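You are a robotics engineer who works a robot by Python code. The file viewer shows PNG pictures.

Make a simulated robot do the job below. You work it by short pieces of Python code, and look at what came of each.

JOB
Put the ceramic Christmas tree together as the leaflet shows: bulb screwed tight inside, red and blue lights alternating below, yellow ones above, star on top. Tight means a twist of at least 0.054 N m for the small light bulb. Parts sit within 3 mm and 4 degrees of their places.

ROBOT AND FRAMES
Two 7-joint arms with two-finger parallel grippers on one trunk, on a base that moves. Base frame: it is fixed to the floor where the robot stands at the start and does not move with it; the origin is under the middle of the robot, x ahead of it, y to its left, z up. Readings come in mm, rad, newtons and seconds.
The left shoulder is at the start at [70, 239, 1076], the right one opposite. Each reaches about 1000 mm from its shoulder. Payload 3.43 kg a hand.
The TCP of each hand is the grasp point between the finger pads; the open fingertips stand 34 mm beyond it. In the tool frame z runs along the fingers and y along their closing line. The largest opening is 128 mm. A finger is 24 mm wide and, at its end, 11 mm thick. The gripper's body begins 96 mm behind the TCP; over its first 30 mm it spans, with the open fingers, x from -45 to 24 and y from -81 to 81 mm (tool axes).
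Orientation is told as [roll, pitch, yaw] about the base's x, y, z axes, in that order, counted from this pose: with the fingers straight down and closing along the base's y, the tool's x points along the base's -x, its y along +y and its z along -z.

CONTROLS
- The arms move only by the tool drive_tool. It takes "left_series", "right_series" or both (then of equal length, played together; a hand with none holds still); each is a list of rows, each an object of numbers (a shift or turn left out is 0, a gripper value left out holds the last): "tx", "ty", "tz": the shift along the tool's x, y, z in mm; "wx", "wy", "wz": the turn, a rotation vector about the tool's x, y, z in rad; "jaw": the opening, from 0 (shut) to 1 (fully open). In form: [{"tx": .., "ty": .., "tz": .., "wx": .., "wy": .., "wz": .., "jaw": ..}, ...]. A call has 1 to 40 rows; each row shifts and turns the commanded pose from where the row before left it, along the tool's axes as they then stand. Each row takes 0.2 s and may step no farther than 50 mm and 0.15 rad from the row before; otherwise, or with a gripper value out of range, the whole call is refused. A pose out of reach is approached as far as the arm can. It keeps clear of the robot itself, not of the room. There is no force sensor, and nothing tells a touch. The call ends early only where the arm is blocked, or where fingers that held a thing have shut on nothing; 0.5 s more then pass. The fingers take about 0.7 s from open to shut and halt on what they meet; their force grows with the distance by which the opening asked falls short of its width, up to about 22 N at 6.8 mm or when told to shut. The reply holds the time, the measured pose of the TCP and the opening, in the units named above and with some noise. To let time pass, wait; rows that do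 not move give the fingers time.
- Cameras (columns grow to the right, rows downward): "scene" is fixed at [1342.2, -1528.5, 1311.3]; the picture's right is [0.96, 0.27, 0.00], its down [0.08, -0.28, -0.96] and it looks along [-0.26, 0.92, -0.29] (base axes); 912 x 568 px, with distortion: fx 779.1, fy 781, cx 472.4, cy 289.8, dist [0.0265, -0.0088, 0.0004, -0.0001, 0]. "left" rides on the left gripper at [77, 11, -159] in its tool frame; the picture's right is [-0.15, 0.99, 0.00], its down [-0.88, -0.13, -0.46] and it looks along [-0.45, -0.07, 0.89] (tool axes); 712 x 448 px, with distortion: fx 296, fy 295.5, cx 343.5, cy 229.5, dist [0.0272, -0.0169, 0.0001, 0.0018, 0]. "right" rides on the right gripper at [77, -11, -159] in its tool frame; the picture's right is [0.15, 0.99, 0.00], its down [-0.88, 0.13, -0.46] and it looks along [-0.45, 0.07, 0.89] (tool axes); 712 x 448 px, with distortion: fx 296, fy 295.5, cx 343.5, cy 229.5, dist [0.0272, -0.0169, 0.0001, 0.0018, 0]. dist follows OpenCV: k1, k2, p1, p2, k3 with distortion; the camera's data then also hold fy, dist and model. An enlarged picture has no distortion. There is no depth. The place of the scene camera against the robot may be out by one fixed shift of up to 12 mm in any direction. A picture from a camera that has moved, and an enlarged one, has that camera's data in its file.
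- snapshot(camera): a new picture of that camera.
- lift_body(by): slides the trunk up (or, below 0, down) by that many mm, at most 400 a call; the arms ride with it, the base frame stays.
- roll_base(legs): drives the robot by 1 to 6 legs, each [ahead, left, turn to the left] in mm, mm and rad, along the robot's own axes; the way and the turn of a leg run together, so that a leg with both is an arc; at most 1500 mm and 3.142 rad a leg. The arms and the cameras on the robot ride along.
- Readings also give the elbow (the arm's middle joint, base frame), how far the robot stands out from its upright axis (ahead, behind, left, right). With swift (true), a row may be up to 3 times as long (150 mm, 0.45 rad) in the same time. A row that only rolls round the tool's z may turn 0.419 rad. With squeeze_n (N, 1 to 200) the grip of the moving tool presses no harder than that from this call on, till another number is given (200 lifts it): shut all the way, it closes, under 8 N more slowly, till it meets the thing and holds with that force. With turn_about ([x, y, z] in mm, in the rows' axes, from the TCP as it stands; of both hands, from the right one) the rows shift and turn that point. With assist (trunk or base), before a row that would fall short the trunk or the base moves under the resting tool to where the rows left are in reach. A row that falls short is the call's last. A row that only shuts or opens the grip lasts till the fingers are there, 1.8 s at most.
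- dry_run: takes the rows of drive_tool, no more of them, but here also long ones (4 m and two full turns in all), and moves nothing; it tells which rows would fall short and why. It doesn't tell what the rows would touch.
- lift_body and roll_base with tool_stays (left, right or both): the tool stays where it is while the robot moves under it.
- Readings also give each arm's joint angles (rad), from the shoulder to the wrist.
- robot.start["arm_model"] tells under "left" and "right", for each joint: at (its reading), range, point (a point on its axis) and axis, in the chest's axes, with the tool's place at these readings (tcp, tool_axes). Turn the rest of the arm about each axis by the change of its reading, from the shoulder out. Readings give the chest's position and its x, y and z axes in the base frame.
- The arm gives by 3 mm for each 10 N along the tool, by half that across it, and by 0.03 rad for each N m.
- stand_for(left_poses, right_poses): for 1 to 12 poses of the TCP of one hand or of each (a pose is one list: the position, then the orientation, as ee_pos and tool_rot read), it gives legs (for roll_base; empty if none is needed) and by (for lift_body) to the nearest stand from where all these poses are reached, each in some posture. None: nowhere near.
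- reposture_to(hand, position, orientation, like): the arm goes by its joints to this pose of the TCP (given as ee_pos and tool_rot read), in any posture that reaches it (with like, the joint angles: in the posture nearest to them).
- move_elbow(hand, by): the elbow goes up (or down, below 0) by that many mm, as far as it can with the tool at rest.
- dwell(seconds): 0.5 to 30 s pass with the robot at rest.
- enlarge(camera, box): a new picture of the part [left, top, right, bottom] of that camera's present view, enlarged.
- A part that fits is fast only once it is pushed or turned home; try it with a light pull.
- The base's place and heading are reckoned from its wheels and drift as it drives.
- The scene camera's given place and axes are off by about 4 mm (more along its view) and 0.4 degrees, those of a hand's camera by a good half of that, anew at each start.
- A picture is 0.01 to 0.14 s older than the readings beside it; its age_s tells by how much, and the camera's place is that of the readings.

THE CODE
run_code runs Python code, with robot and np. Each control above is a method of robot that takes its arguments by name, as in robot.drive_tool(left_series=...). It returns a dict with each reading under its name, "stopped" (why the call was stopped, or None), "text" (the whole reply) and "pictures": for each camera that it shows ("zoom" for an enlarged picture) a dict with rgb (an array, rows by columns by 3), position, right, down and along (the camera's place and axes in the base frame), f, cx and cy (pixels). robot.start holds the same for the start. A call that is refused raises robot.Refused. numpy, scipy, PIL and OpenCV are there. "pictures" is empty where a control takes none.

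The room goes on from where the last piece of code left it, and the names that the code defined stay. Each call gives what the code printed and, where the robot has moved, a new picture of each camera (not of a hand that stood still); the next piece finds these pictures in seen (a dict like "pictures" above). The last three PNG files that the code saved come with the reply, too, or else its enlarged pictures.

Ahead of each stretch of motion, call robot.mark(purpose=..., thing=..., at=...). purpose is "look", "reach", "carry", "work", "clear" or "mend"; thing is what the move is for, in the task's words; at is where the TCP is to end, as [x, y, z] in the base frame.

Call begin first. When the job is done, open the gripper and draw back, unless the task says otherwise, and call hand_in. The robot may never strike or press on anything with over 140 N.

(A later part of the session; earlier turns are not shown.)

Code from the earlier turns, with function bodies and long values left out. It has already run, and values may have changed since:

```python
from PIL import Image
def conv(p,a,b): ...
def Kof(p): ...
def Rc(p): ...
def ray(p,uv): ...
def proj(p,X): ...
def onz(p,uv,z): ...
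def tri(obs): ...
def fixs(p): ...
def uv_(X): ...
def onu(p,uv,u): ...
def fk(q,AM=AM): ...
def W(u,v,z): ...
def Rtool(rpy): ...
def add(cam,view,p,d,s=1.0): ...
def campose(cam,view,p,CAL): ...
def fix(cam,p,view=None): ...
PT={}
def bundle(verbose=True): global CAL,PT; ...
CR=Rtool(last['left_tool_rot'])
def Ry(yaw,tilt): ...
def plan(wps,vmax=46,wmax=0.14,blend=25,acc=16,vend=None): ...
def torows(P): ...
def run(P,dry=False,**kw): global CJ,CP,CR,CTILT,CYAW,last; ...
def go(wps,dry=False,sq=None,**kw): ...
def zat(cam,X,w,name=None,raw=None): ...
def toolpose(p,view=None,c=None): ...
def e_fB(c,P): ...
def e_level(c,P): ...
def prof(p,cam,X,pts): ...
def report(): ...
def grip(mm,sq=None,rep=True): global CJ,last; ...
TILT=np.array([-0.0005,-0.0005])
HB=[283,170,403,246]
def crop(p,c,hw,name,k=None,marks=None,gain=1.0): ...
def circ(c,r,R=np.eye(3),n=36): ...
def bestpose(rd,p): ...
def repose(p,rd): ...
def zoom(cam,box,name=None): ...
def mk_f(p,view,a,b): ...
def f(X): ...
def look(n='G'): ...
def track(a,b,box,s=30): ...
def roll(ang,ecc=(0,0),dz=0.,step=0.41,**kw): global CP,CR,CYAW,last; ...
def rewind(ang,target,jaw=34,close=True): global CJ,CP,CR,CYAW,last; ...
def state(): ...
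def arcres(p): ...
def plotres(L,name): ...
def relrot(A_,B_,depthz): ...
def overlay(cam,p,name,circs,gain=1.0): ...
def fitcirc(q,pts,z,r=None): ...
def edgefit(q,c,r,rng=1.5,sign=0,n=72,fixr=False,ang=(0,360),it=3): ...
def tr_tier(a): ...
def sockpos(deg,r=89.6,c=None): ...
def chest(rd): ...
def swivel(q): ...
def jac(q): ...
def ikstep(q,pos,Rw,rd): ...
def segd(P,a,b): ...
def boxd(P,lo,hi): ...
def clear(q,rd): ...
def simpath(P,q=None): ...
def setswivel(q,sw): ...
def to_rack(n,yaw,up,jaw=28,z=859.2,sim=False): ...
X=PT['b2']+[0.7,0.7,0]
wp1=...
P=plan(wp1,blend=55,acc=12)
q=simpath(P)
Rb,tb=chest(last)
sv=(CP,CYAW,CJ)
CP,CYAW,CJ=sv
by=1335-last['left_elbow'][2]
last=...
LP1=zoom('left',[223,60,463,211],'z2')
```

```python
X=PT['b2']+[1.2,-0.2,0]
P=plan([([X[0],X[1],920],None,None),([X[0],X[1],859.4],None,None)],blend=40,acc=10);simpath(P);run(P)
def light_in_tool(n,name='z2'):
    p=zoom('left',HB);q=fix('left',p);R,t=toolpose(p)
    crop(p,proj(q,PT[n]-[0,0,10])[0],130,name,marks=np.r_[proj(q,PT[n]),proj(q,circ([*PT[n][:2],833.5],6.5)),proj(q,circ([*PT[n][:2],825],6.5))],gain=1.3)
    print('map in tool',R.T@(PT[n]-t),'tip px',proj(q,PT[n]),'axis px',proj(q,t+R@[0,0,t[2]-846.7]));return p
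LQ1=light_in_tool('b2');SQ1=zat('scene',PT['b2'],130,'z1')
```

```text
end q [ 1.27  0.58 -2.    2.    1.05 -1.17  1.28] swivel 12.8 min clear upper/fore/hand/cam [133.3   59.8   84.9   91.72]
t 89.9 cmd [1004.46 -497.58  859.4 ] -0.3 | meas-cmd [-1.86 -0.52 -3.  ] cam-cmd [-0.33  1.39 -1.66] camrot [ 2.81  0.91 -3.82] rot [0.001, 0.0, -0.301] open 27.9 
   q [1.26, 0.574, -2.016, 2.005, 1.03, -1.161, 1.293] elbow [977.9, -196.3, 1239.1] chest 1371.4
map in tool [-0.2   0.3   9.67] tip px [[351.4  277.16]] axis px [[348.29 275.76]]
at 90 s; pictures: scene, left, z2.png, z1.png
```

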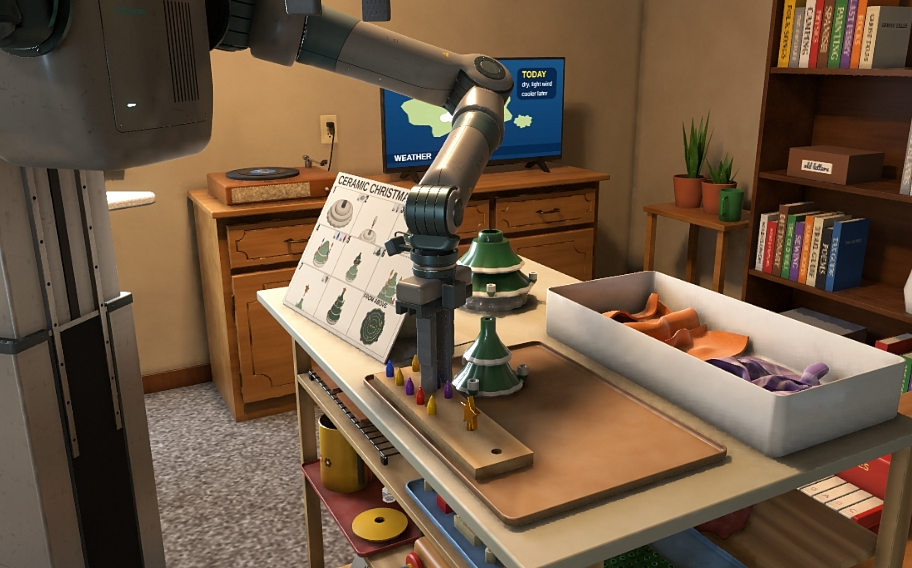

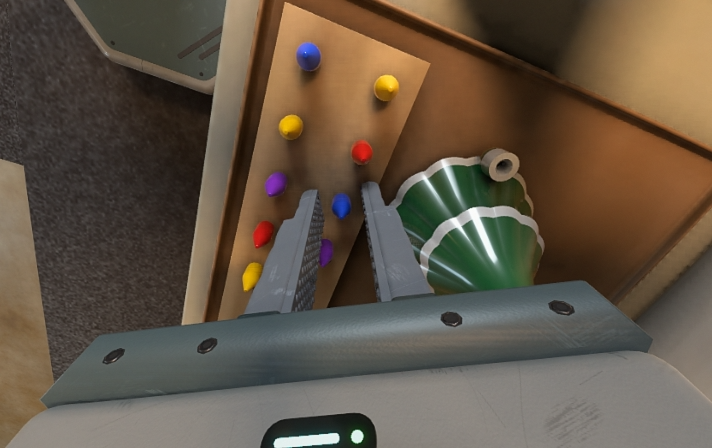

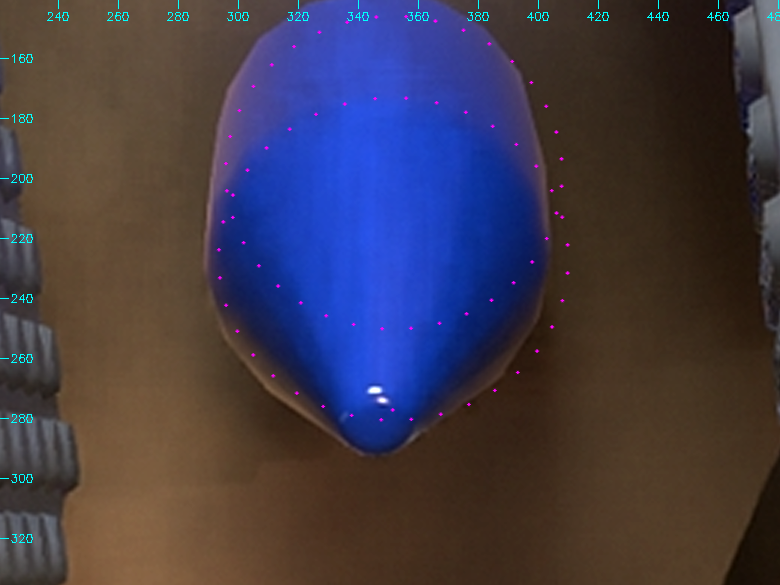

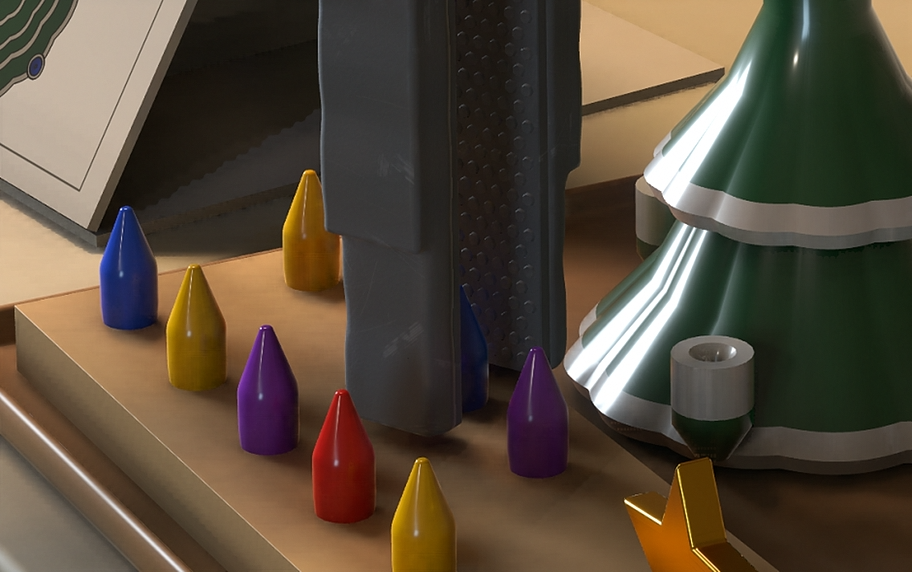

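```python
grip(0,200)
LQ2=zoom('left',HB)
robot.mark(purpose='carry',thing='blue light',at=(sockpos(-75)+[0,0,37]).tolist())
go([(CP+[0,0,70],None,None)],vmax=25,acc=5)
LQ3=zoom('left',HB,'z2');SQ3=zat('scene',CP-[0,0,50],130,'z1');Image.fromarray(LQ2['rgb']).save('z3.png')
```

```text
t 90.4 cmd [1004.46 -497.58  859.4 ] -0.3 | meas-cmd [-1.46 -0.12 -3.5 ] cam-cmd [-1.23  0.24 -2.64] camrot [ 2.54  2.15 -3.96] rot [0.001, 0.002, -0.302] open 11.6 
   q [1.26, 0.574, -2.016, 2.004, 1.033, -1.159, 1.29] elbow [979.7, -193.5, 1236.7] chest 1371.4
t 92.4 cmd [1004.46 -497.58  929.4 ] -0.3 | meas-cmd [-1.16 -1.92 -2.4 ] cam-cmd [-0.06 -1.63 -2.49] camrot [ 1.71  1.89 -3.12] rot [0.001, 0.002, -0.302] open 11.6 
   q [1.372, 0.604, -1.97, 2.126, 1.14, -1.241, 1.316] elbow [986.3, -183.8, 1285.6] chest 1371.4
at 92 s; pictures: scene, left, z2.png, z1.png, z3.png
```

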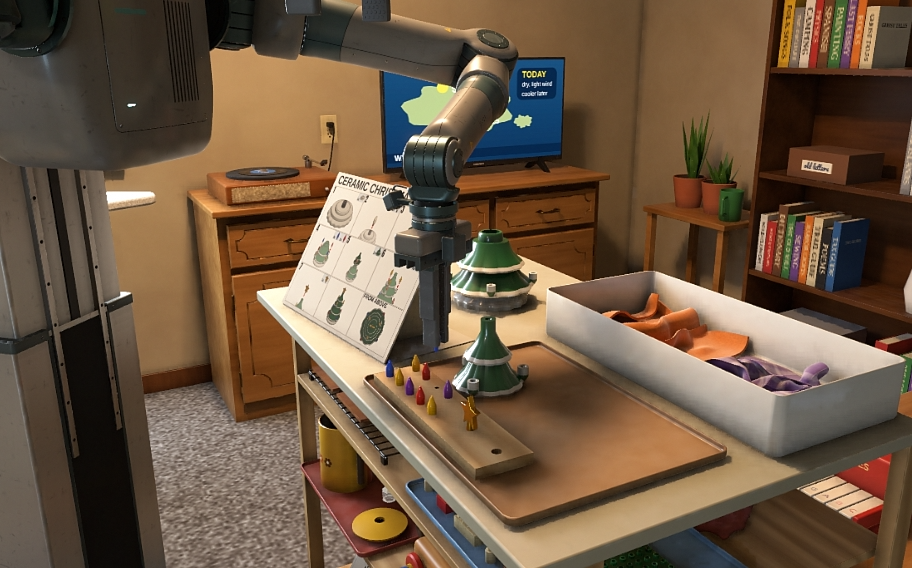

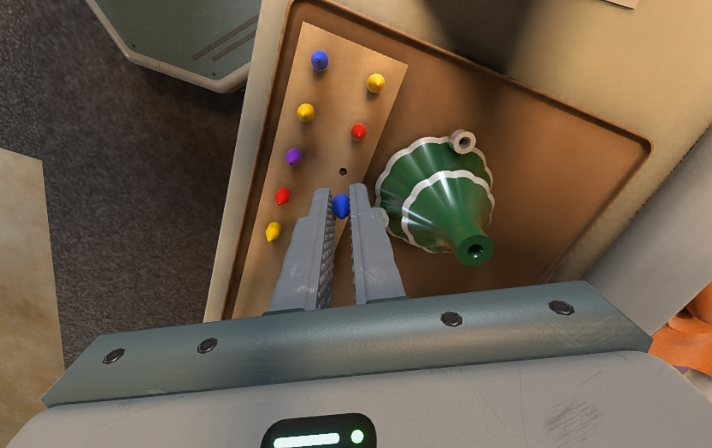

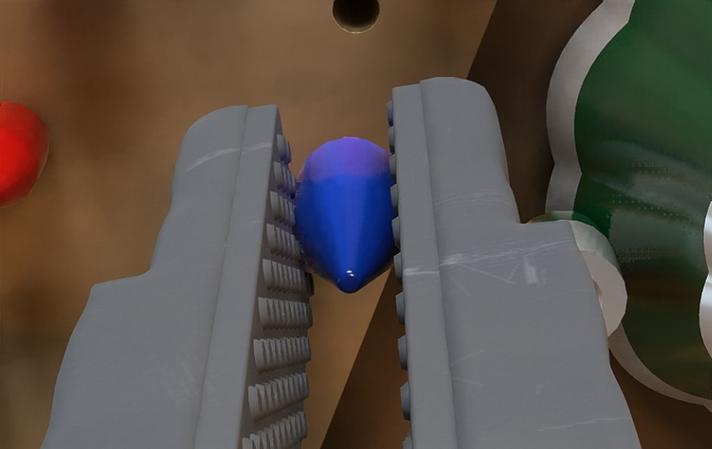

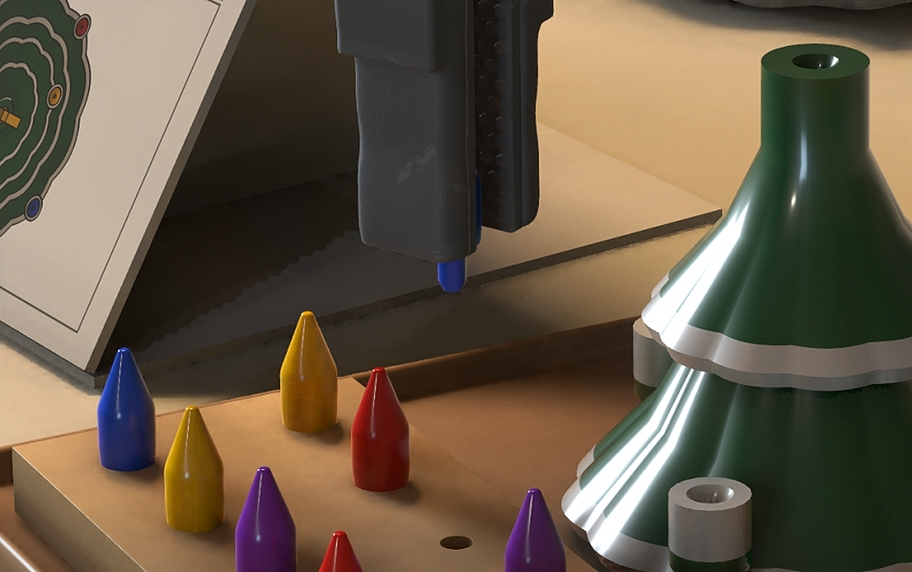

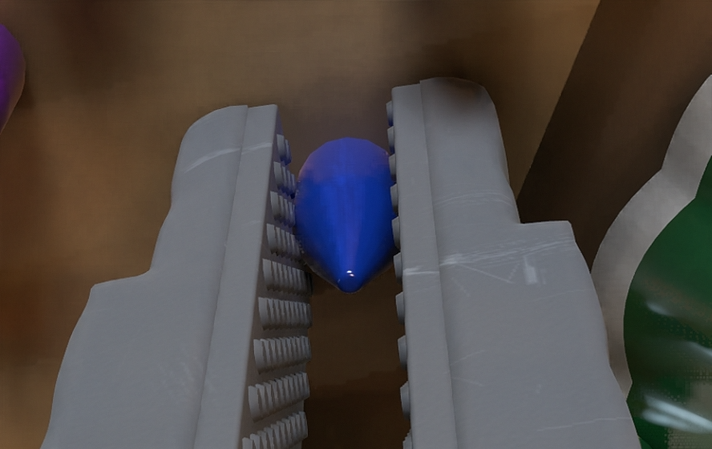

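```python
R,t=toolpose(LQ3);prof(SQ3,'scene',t+R@[0,0,47],[(438,270),(466,270),(452,290)]);print(t)
PEG=47.5
def to_tree(S,yaw,thing,up=1020,hov=12,sim=False,off=(0.7,0.2,2.2)):
    T=S+[0,0,PEG+hov]+np.array(off);p=CP.copy();wp=[]
    if p[2]<900: wp.append(([p[0],p[1],925],None,None))
    wp+=[([max(p[0]+25,1010),p[1],1000],None,None),([1125,-290,1020],CYAW*0.6+yaw*0.4,None),([1075,-115,up],CYAW*0.2+yaw*0.8,None),([T[0],T[1],max(up-10,T[2]+60)],yaw,None),(T,yaw,None)]
    P=plan(wp,blend=50,acc=8 if p[2]<900 else 11);q=simpath(P)
    if not sim:
        assert MINCL>15
        robot.mark(purpose='carry',thing=thing,at=(S+[0,0,36]).tolist());run(P)
    return P
def simpath(P,q=None):
    global MINCL
    q=last['left_joint angles'] if q is None else q;cl=[]
    for x in P: q=ikstep(q,x[:3],Ry(x[3],TILT),last);cl.append(clear(q,last))
    MINCL=np.min(cl);print('end q',q,'swivel',round(swivel(q),1),'min clear upper/fore/hand/cam',np.min(cl,0));return q
def hover_look(S):
    p=zoom('left',[283,150,403,226]);q=fix('left',p);R,t=toolpose(p)
    a0=np.degrees(CYAW)+180
    c,r_,ok=edgefit(q,S,9,rng=2.5,ang=(a0-70,a0+70),fixr=True,n=40);c2,r2,ok2=edgefit(q,c,5.2,rng=1,ang=(a0-95,a0+95),n=40)
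    print('outer',c,ok,'in tool',R.T@(c-t),'| chamfer',c2,round(r2,2),ok2,'in tool',R.T@(c2-t))
    crop(p,(345,280),150,'z2',marks=np.r_[proj(q,circ(c,9)),proj(q,circ(c2,r2))],gain=1.2)
    s=zat('scene',S+[0,0,10],130);crop(s,proj(fix('scene',s),S+[0,0,10])[0],110,'z1',marks=proj(fix('scene',s),[c2+[0,0,k] for k in range(0,14,2)]))
    return p,s,c2,R,t
S=sockpos(-75)
to_tree(S,np.radians(-75),'blue light',up=1005)
LR1,SR1,cS,R,t=hover_look(S)
```

```text
(438, 270) r -2.3 z 883.62
(466, 270) r 3.63 z 883.49
(452, 290) r 0.6 z 879.01
[1003.58 -499.43  926.63]
end q [ 1.5   1.42 -2.1   1.84  1.38 -1.   -0.84] swivel 25.3 min clear upper/fore/hand/cam [180.34 118.77  73.32  80.22]
t 97.3 cmd [977.89 -83.55 921.5 ] -1.309 | meas-cmd [-0.29 -0.75 -2.7 ] cam-cmd [ 0.81 -0.14 -2.99] camrot [-1.79  3.49  1.97] rot [-0.004, -0.003, -1.307] open 11.6 
   q [1.482, 1.417, -2.096, 1.838, 1.375, -0.984, -0.838] elbow [712.8, 15.0, 1344.1] chest 1371.1
outer [977.33 -83.94 859.8 ] 0.95 in tool [ 0.46 -0.24 58.58] | chamfer [977.3  -83.89 859.8 ] 5.12 1.0 in tool [ 0.51 -0.25 58.58]
at 97 s; pictures: scene, left, z2.png, z1.png
```

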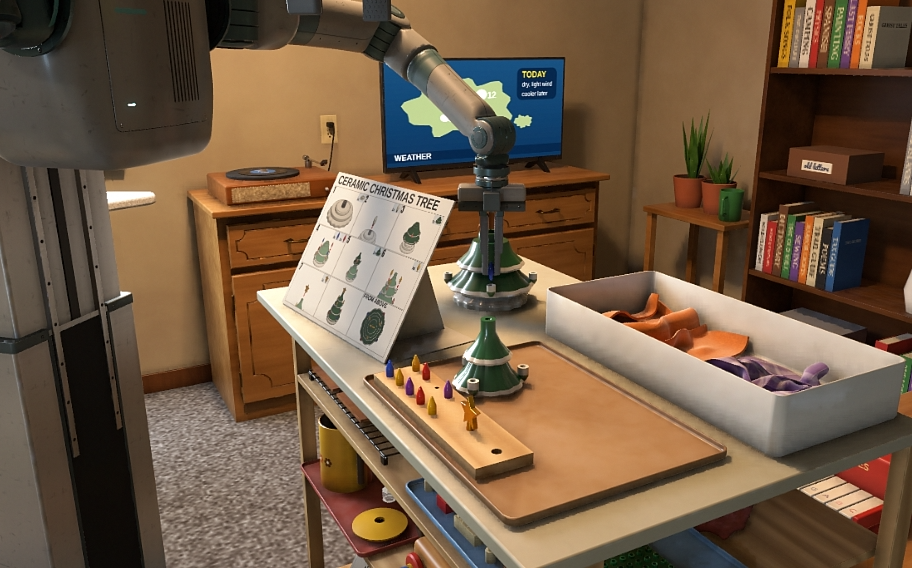

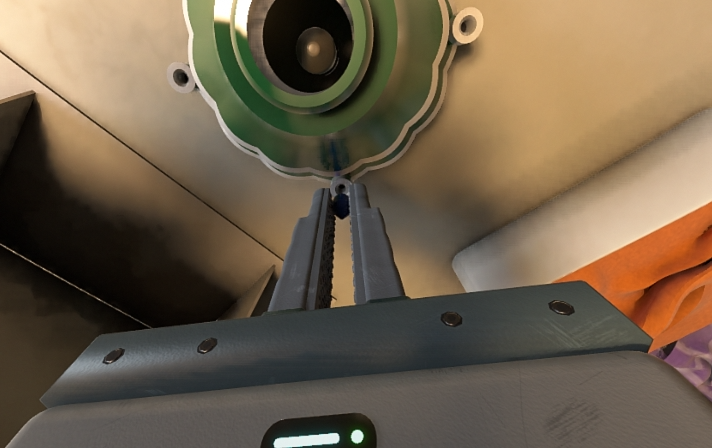

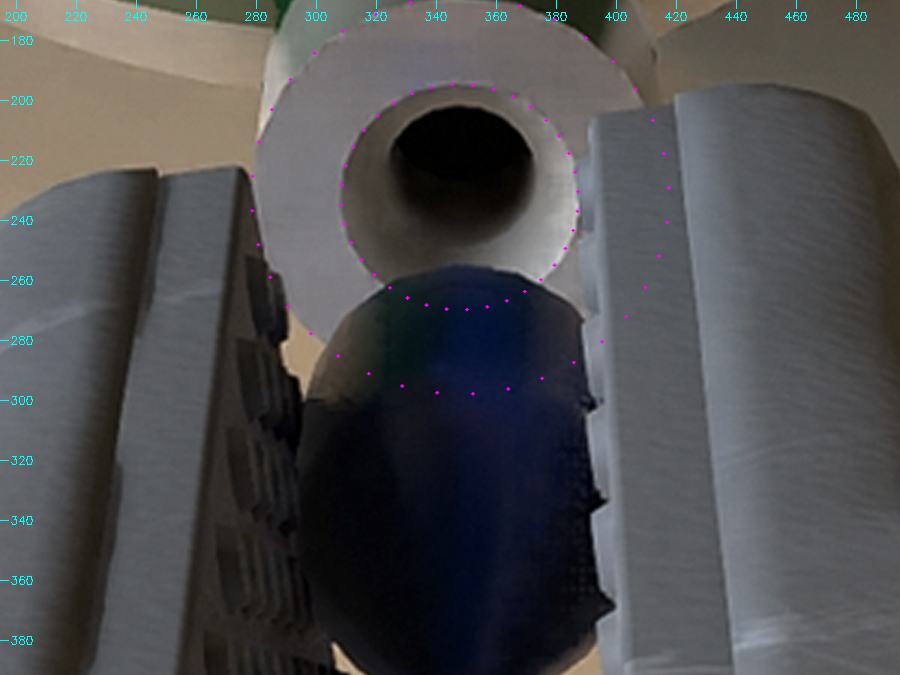

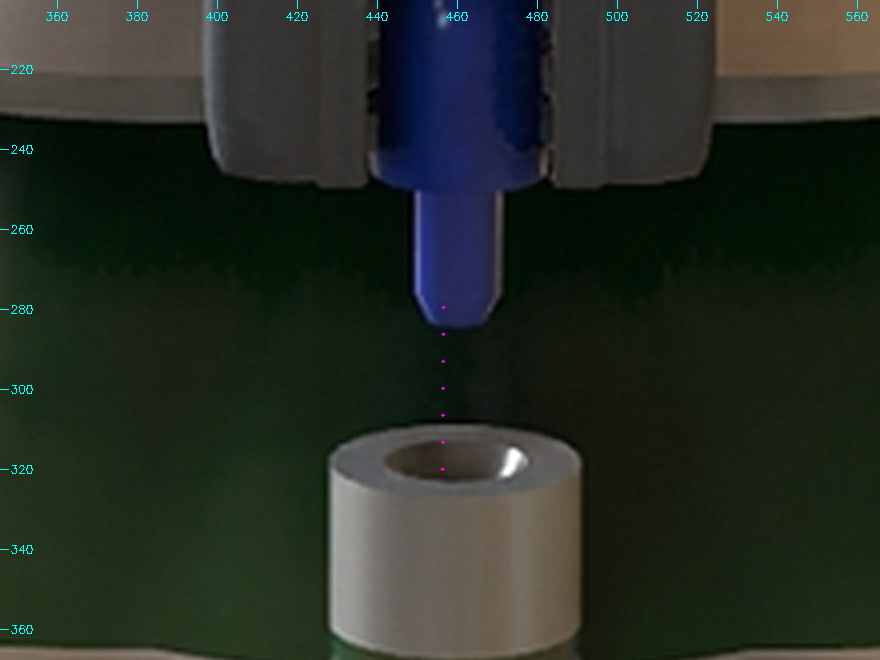

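```python
P1=CP+CR@[1.1,-0.2,0]
robot.mark(purpose='work',thing='blue light',at=(P1+[0,0,-22.5]).tolist())
go([(P1+[0,0,-5],None,None),(P1+[0,0,-22.5],None,None)],vmax=5,acc=3,blend=2)
def sv_look(S,name='z1'):
    s=zat('scene',S+[0,0,10],130);crop(s,proj(fix('scene',s),S+[0,0,10])[0],110,name);return s
SR2=sv_look(S);LR2=zoom('left',[283,150,403,226],'z2')
print('finger',track(SR1,SR2,(392,150,530,235),90),'socket',track(SR1,SR2,(420,340,500,400),12),'left sock',track(SR1,SR2,(120,220,190,300),12))
```

```text
t 98.8 cmd [977.41 -82.54 899.  ] -1.309 | meas-cmd [-0.21 -0.16 -1.5 ] cam-cmd [ 1.51 -0.09 -1.41] camrot [-2.58  0.96  0.93] rot [-0.002, -0.003, -1.307] open 11.6 
   q [1.436, 1.393, -2.105, 1.806, 1.363, -0.929, -0.831] elbow [720.8, 11.3, 1338.7] chest 1371.1
finger [-2.29 -0.12  0.75] socket [0.01 0.04 0.99] left sock [-0.01 -0.    1.  ]
at 99 s; pictures: scene, left, z1.png, z2.png
```

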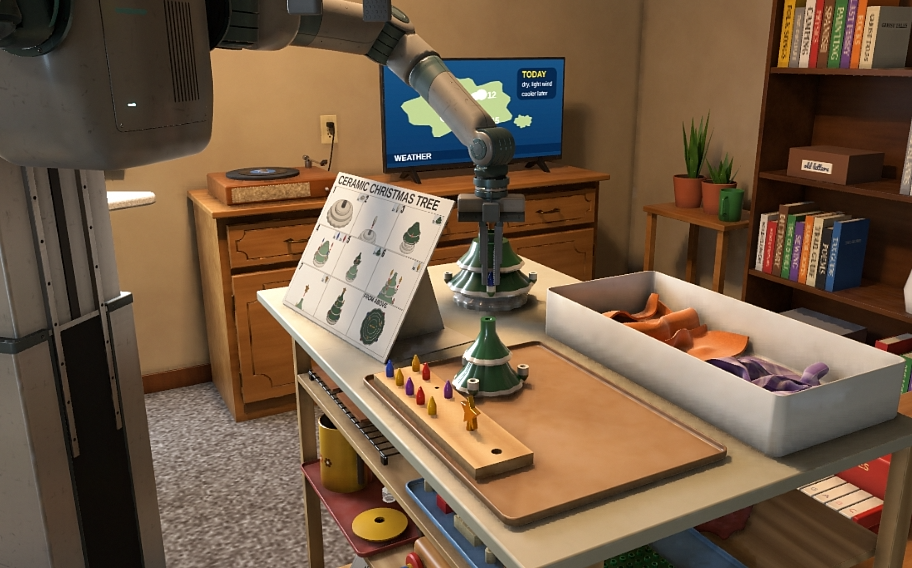

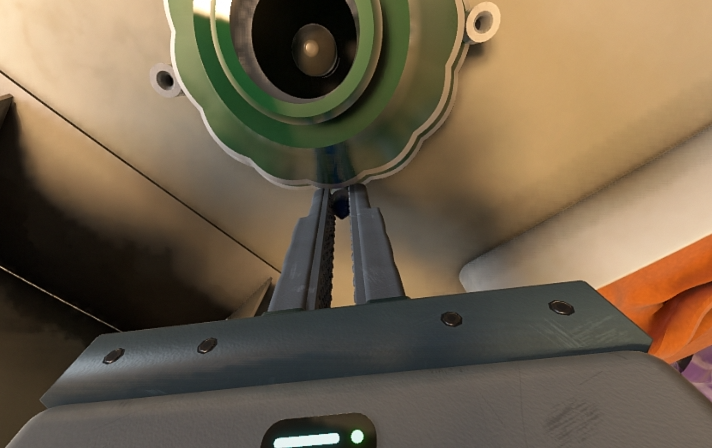

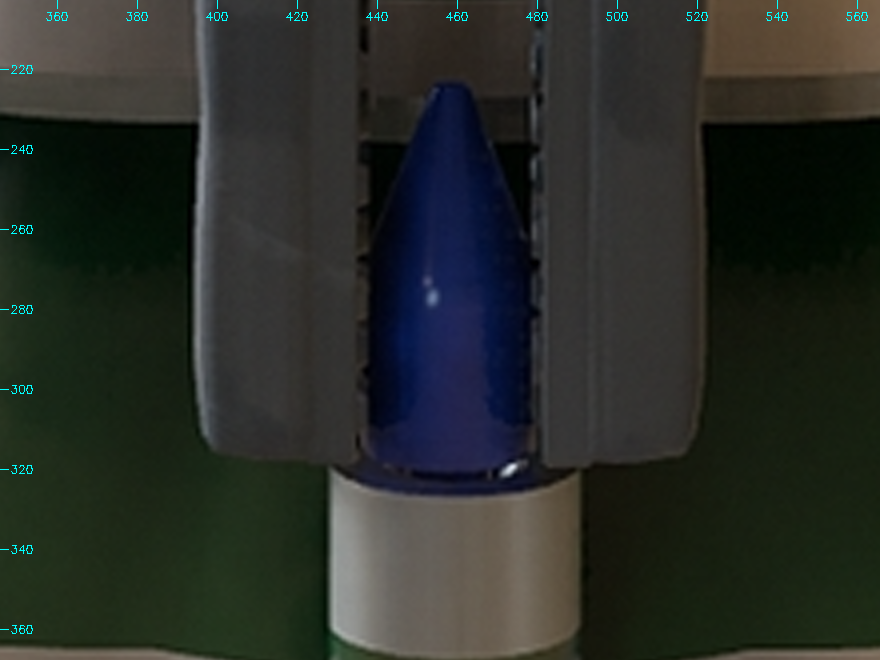

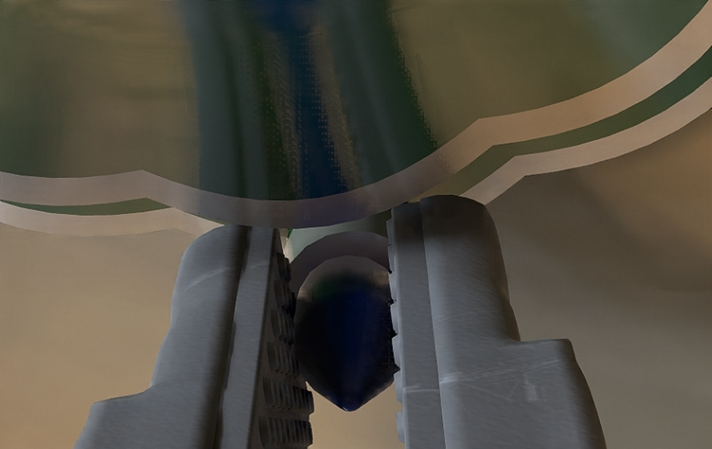

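```python
go([(CP+[0,0,-1.5],None,None)])
SR3=sv_look(S)
def trk(a,b): print('light',track(a,b,(446,216,472,256),14)*[.285,.295,1],'finger',track(a,b,(388,295,425,325),14)*[.285,.295,1],'socket',track(a,b,(420,340,500,400),12)*[.285,.295,1])
trk(SR2,SR3)
go([(CP+[0,0,3.8],None,None)],vmax=2.5,acc=2.5)
SR4=sv_look(S,'z2');trk(SR2,SR4)
```

```text
t 99.2 cmd [977.41 -82.54 897.5 ] -1.309 | meas-cmd [-0.01 -0.36 -0.5 ] cam-cmd [ 0.63 -0.64 -0.12] camrot [-2.43  0.65  3.16] rot [-0.002, -0.001, -1.307] open 11.6 
   q [1.435, 1.389, -2.107, 1.803, 1.361, -0.927, -0.829] elbow [722.8, 11.6, 1340.0] chest 1371.1
light [-0.02  0.81  0.84] finger [0.01 1.05 0.99] socket [0. 0. 1.]
t 100.3 cmd [977.41 -82.54 901.3 ] -1.309 | meas-cmd [-1.31 -0.06 -3.1 ] cam-cmd [-0.55  0.26 -2.83] camrot [-2.32  1.44  1.13] rot [-0.002, -0.003, -1.307] open 11.6 
   q [1.436, 1.396, -2.103, 1.81, 1.361, -0.932, -0.831] elbow [719.2, 12.9, 1338.8] chest 1371.0
light [-0.62 -0.51  0.89] finger [-0.64 -0.54  0.95] socket [-0.61  0.    0.99]
at 100 s; pictures: scene, z1.png, z2.png
```

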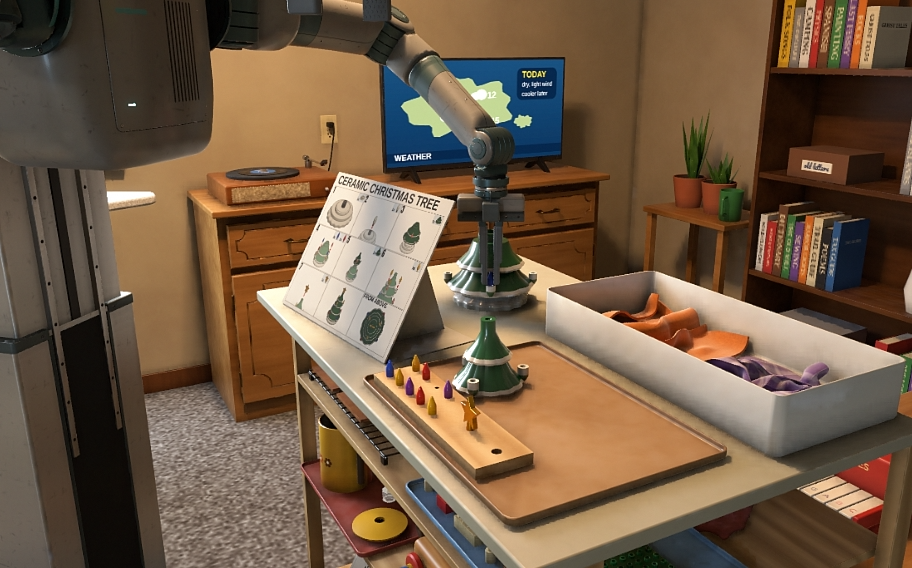

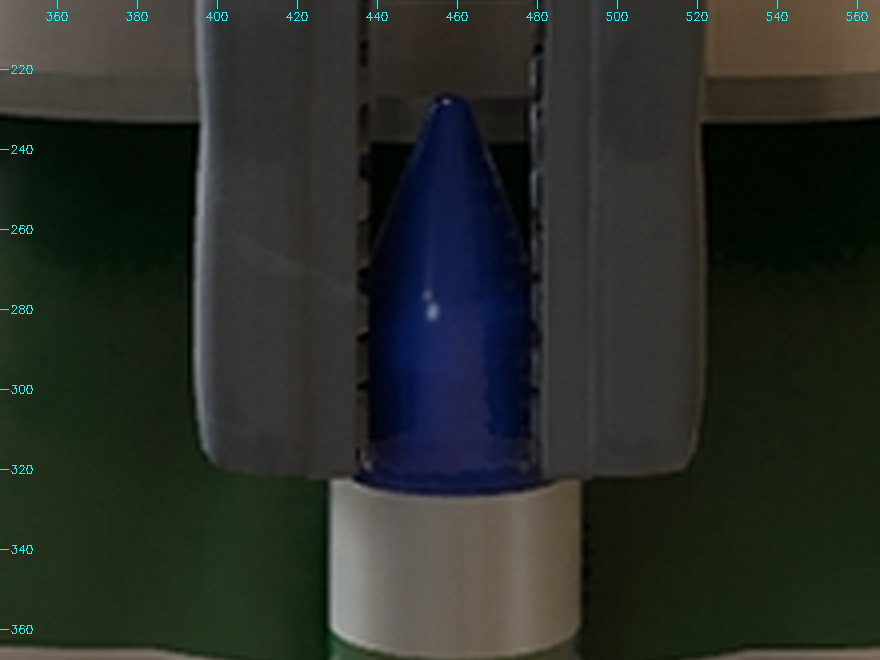

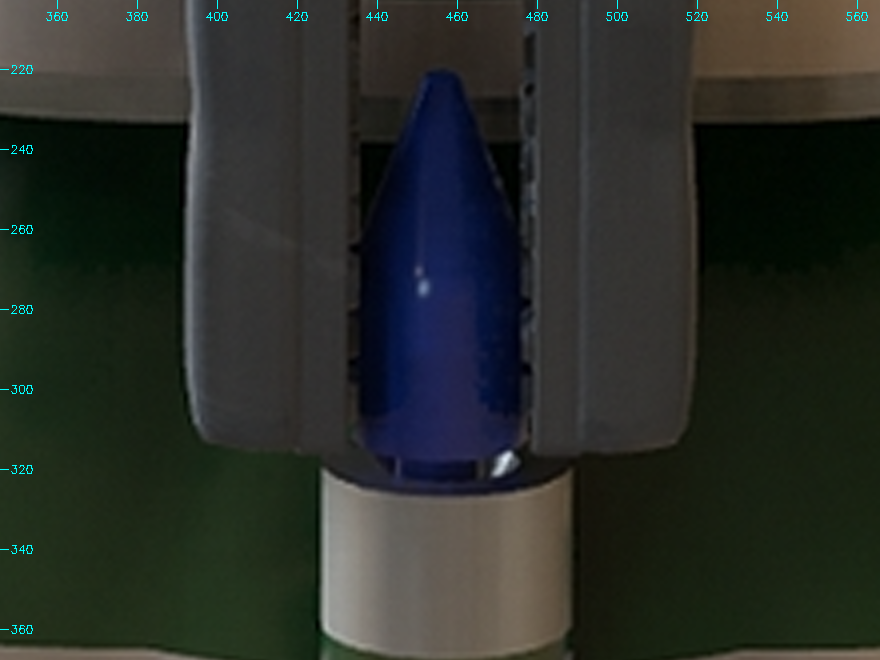

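```python
def zf(s): 
    a=track(SR2,s,(385,130,530,230),75);b=track(SR2,s,(420,340,500,400),12);return a,b
def probe(z):
    go([([CP[0],CP[1],z],None,None)],vmax=5,acc=4)
    s=zat('scene',S+[0,0,10],130);PR.append((z,s))
robot.mark(purpose='work',thing='blue light',at=[float(CP[0]),float(CP[1]),897.])
PR=[(921.5,SR1),(899,SR2),(897.5,SR3),(901.3,SR4)]
for z in [906,914,906,901.3,896.8]: probe(z)
def tiprow(s,x0=452,x1=463):
    im=s['rgb'].astype(float);bl=(im[:,:,2]-im[:,:,0])[:,x0:x1].max(1);i=np.argmax(bl[100:]>14)+100
    return i-1+(14-bl[i-1])/(bl[i]-bl[i-1])
for z,s in PR: 
    y=tiprow(s);print(z,'tip row',round(y,2),'height over cmd',round((226.3-y)*0.295-(z-899.85),2),'socket',track(SR2,s,(420,340,500,400),12)[:2]*.29)
Image.fromarray(np.hstack([s['rgb'][110:380,400:520] for z,s in PR])).resize((1620,405)).save('z1.png')
```

```text
t 100.9 cmd [977.41 -82.54 906.  ] -1.309 | meas-cmd [-0.61  0.64 -2.  ] cam-cmd [-1.09 -0.83 -2.  ] camrot [-2.88  3.05  1.29] rot [-0.004, -0.003, -1.307] open 11.6 
   q [1.443, 1.401, -2.098, 1.817, 1.363, -0.946, -0.831] elbow [717.7, 10.7, 1337.9] chest 1371.1
t 101.9 cmd [977.41 -82.54 914.  ] -1.309 | meas-cmd [-1.01 -0.06 -2.3 ] cam-cmd [ 0.02 -0.6  -1.72] camrot [-5.14  2.61  0.53] rot [-0.004, -0.003, -1.307] open 11.6 
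   q [1.454, 1.412, -2.086, 1.827, 1.37, -0.969, -0.836] elbow [714.2, 11.8, 1342.0] chest 1371.1
t 102.9 cmd [977.41 -82.54 906.  ] -1.309 | meas-cmd [-0.91 -0.56 -2.7 ] cam-cmd [-0.74  0.01 -2.34] camrot [-2.61  4.6   1.32] rot [-0.004, -0.003, -1.307] open 11.6 
   q [1.438, 1.401, -2.091, 1.815, 1.367, -0.948, -0.836] elbow [719.3, 10.6, 1340.9] chest 1371.1
t 103.6 cmd [977.41 -82.54 901.3 ] -1.309 | meas-cmd [ 0.89  0.54 -1.5 ] cam-cmd [ 0.38 -0.77 -1.54] camrot [-3.75  3.74  1.12] rot [-0.004, -0.003, -1.307] open 11.6 
   q [1.429, 1.395, -2.093, 1.81, 1.363, -0.937, -0.831] elbow [721.0, 11.4, 1336.4] chest 1371.1
t 104.2 cmd [977.41 -82.54 896.8 ] -1.309 | meas-cmd [-0.01 -0.16  0.5 ] cam-cmd [-0.18  0.13  0.26] camrot [-2.46  3.5   1.06] rot [-0.004, -0.003, -1.307] open 11.6 
   q [1.422, 1.391, -2.093, 1.803, 1.363, -0.93, -0.831] elbow [724.1, 10.5, 1336.9] chest 1371.1
921.5 tip row 152.06 height over cmd 0.25 socket [-0.   -0.02]
899 tip row 223.0 height over cmd 1.82 socket [ 0. -0.]
897.5 tip row 226.6 height over cmd 2.26 socket [0. 0.]
901.3 tip row 220.11 height over cmd 0.38 socket [-0.62  0.  ]
906 tip row 205.85 height over cmd -0.12 socket [-0.75 -0.03]
914 tip row 177.77 height over cmd 0.17 socket [-0.76 -0.03]
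906 tip row 202.69 height over cmd 0.81 socket [-0.76 -0.03]
901.3 tip row 216.61 height over cmd 1.41 socket [-0.76 -0.03]
896.8 tip row 226.5 height over cmd 2.99 socket [-0.75 -0.01]
at 104 s; pictures: scene, z1.png
```

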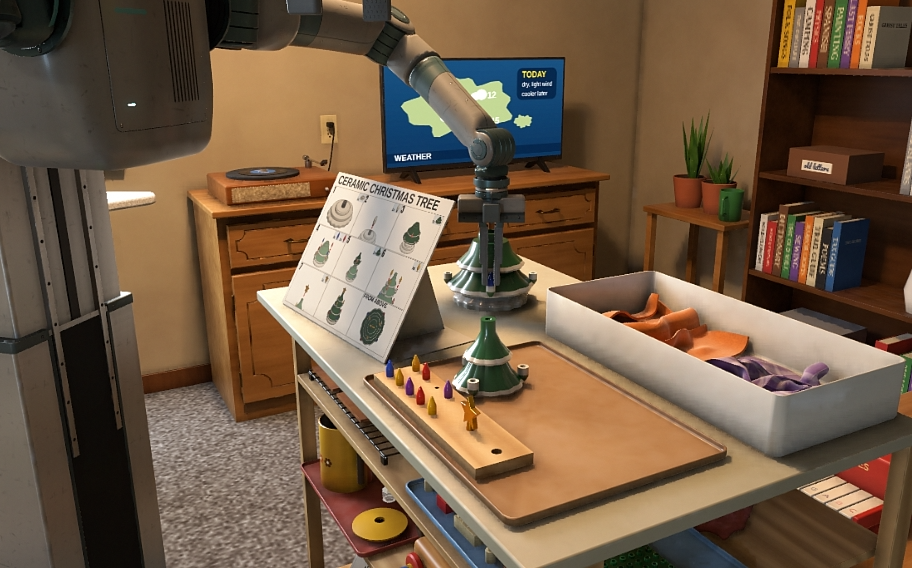

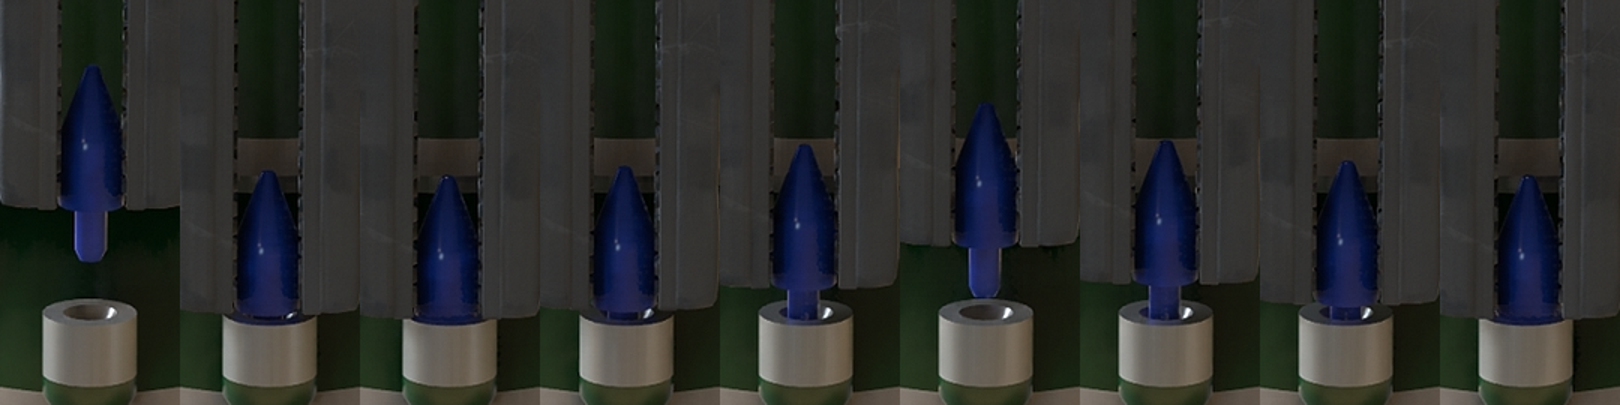

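```python
probe(899.4)
z,s=PR[-1];y=tiprow(s);print(z,y,round((226.3-y)*0.295-(z-899.85),2),'finger',track(PR[-2][1],s,(388,295,425,325),14)*[.285,.295,1],'socket',track(SR2,s,(420,340,500,400),12)[:2]*.29)
crop(s,(457,285),110,'z1')
```

```text
t 105.1 cmd [977.41 -82.54 899.4 ] -1.309 | meas-cmd [-1.21  0.54 -1.2 ] cam-cmd [ 0.31 -0.51 -2.17] camrot [-4.57  2.84  0.9 ] rot [-0.004, -0.003, -1.307] open 11.6 
   q [1.424, 1.393, -2.091, 1.803, 1.365, -0.934, -0.834] elbow [723.9, 10.9, 1334.4] chest 1371.0
899.4 221.83333333333334 1.77 finger [-0.02 -1.13  0.99] socket [-0.75 -0.02]
at 105 s; pictures: scene, z1.png
```

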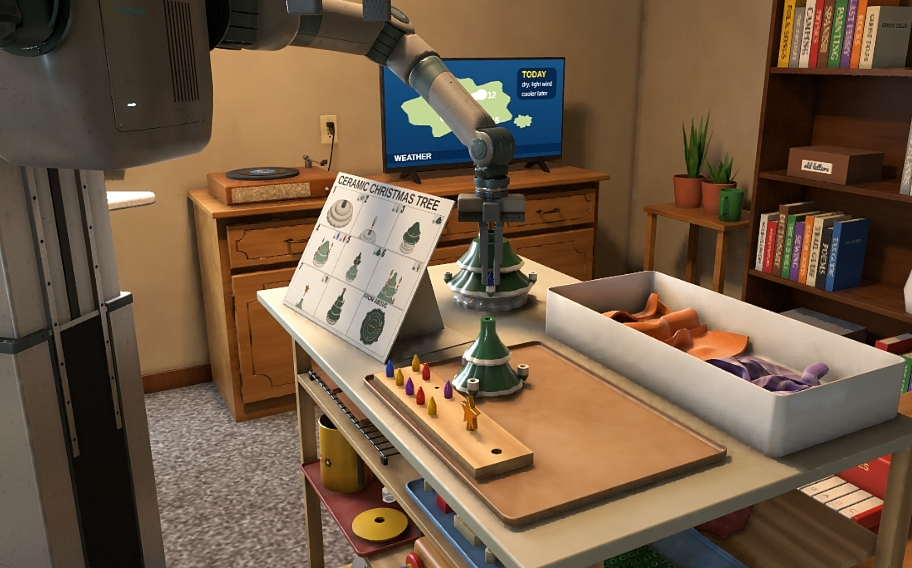

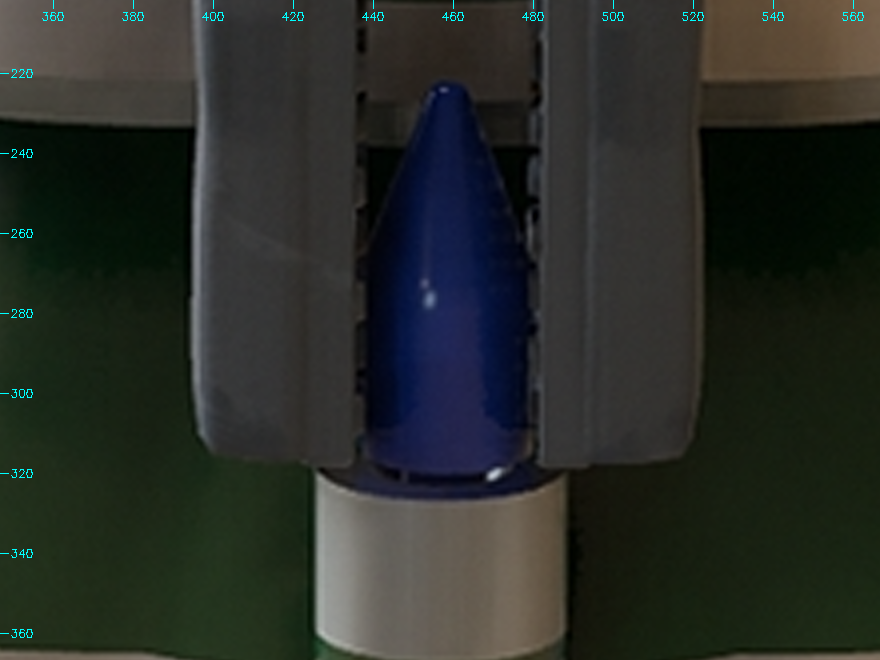

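```python
x_,y_=CP[0]-0.3,CP[1]-0.1
run(np.array([[x_,y_,z,CYAW,0] for z in [904,910,914,913,909,904,900,897,895,894.2]]))
s1=zat('scene',S+[0,0,10],130);y=tiprow(s1);print(y,round((226.3-y)*0.295-(CP[2]-899.85),2),'finger',track(SR3,s1,(388,295,425,325),14)*[.285,.295,1],'socket',track(SR2,s1,(420,340,500,400),12)[:2]*.29)
crop(s1,(457,285),110,'z1')
go([([x_,y_,899.8],None,None)],vmax=3,acc=3)
s2=zat('scene',S+[0,0,10],130);y=tiprow(s2);print(y,round((226.3-y)*0.295-(CP[2]-899.85),2),'finger',track(SR3,s2,(388,295,425,325),14)*[.285,.295,1],'socket',track(SR2,s2,(420,340,500,400),12)[:2]*.29)
crop(s2,(457,285),110,'z2')
```

```text
t 107.3 cmd [977.11 -82.64 894.2 ] -1.309 | meas-cmd [-0.21 -0.56  2.7 ] cam-cmd [1.4  0.12 2.64] camrot [-0.77  1.92  2.71] rot [-0.002, -0.001, -1.307] open 11.6 
   q [1.408, 1.389, -2.079, 1.799, 1.361, -0.93, -0.833] elbow [722.1, 11.7, 1339.1] chest 1372.3
226.86666666666667 5.48 finger [-0.03  0.21  0.98] socket [-0.75 -0.  ]
t 108.3 cmd [977.11 -82.64 899.8 ] -1.309 | meas-cmd [-1.61 -0.56 -2.4 ] cam-cmd [-0.31 -1.36 -2.02] camrot [-2.38  0.2   0.42] rot [-0.002, -0.003, -1.307] open 11.6 
   q [1.41, 1.395, -2.077, 1.806, 1.36, -0.934, -0.833] elbow [722.8, 13.2, 1335.7] chest 1371.3
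226.10526315789474 0.11 finger [-0.52 -0.35  0.96] socket [-0.74 -0.02]
at 108 s; pictures: scene, z1.png, z2.png
```

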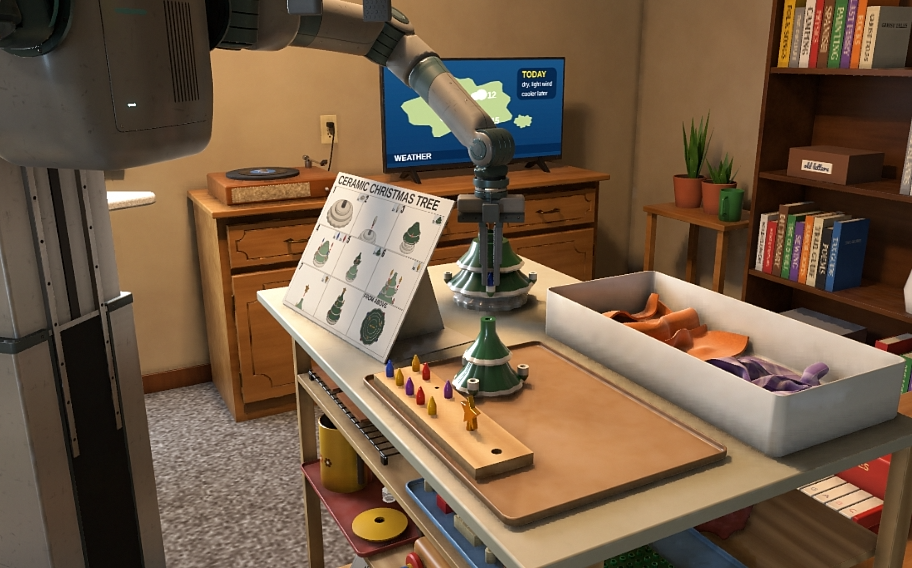

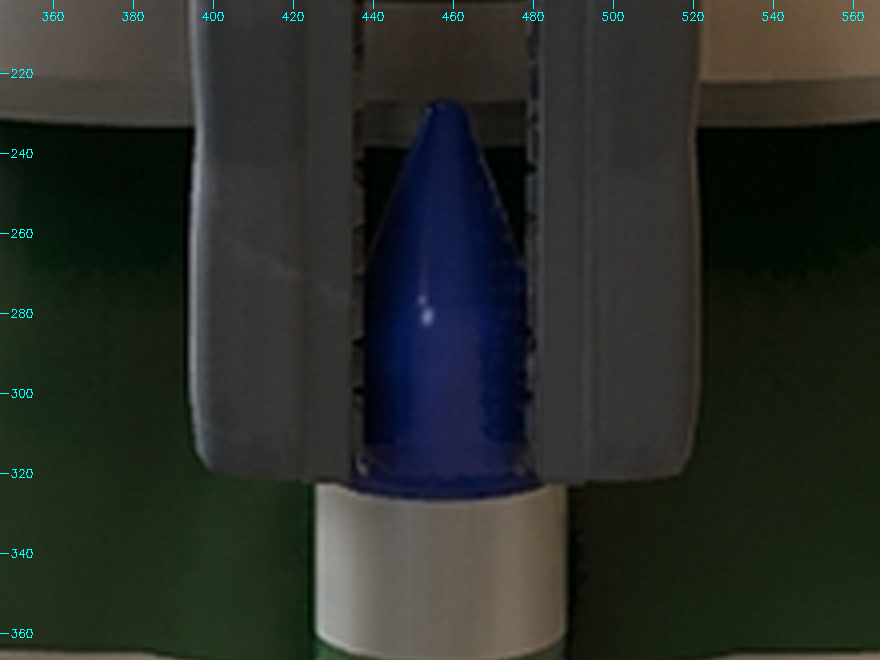

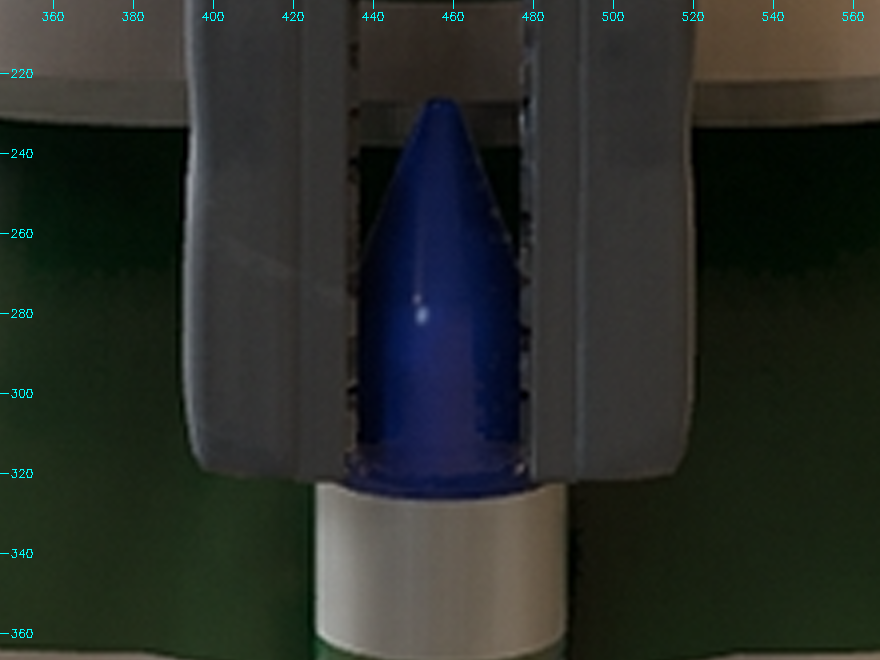

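```python
go([([x_,y_,901.4],None,None)],vmax=3,acc=3)
s3=zat('scene',S+[0,0,10],130);y=tiprow(s3);print(y,round((226.3-y)*0.295-(CP[2]-899.85),2),'finger',track(SR3,s3,(388,295,425,325),14)*[.285,.295,1],'socket',track(SR2,s3,(420,340,500,400),12)[:2]*.29)
crop(s3,(457,285),110,'z2')
```

```text
t 108.8 cmd [977.11 -82.64 901.4 ] -1.309 | meas-cmd [-1.11  0.04 -3.5 ] cam-cmd [-0.4  -0.8  -2.07] camrot [-3.3   2.48  1.31] rot [-0.004, -0.003, -1.307] open 11.6 
   q [1.412, 1.396, -2.073, 1.81, 1.36, -0.939, -0.833] elbow [717.4, 13.5, 1336.0] chest 1371.4
220.47058823529412 0.17 finger [-0.67 -1.37  0.93] socket [-0.74 -0.02]
at 109 s; pictures: scene, z2.png
```

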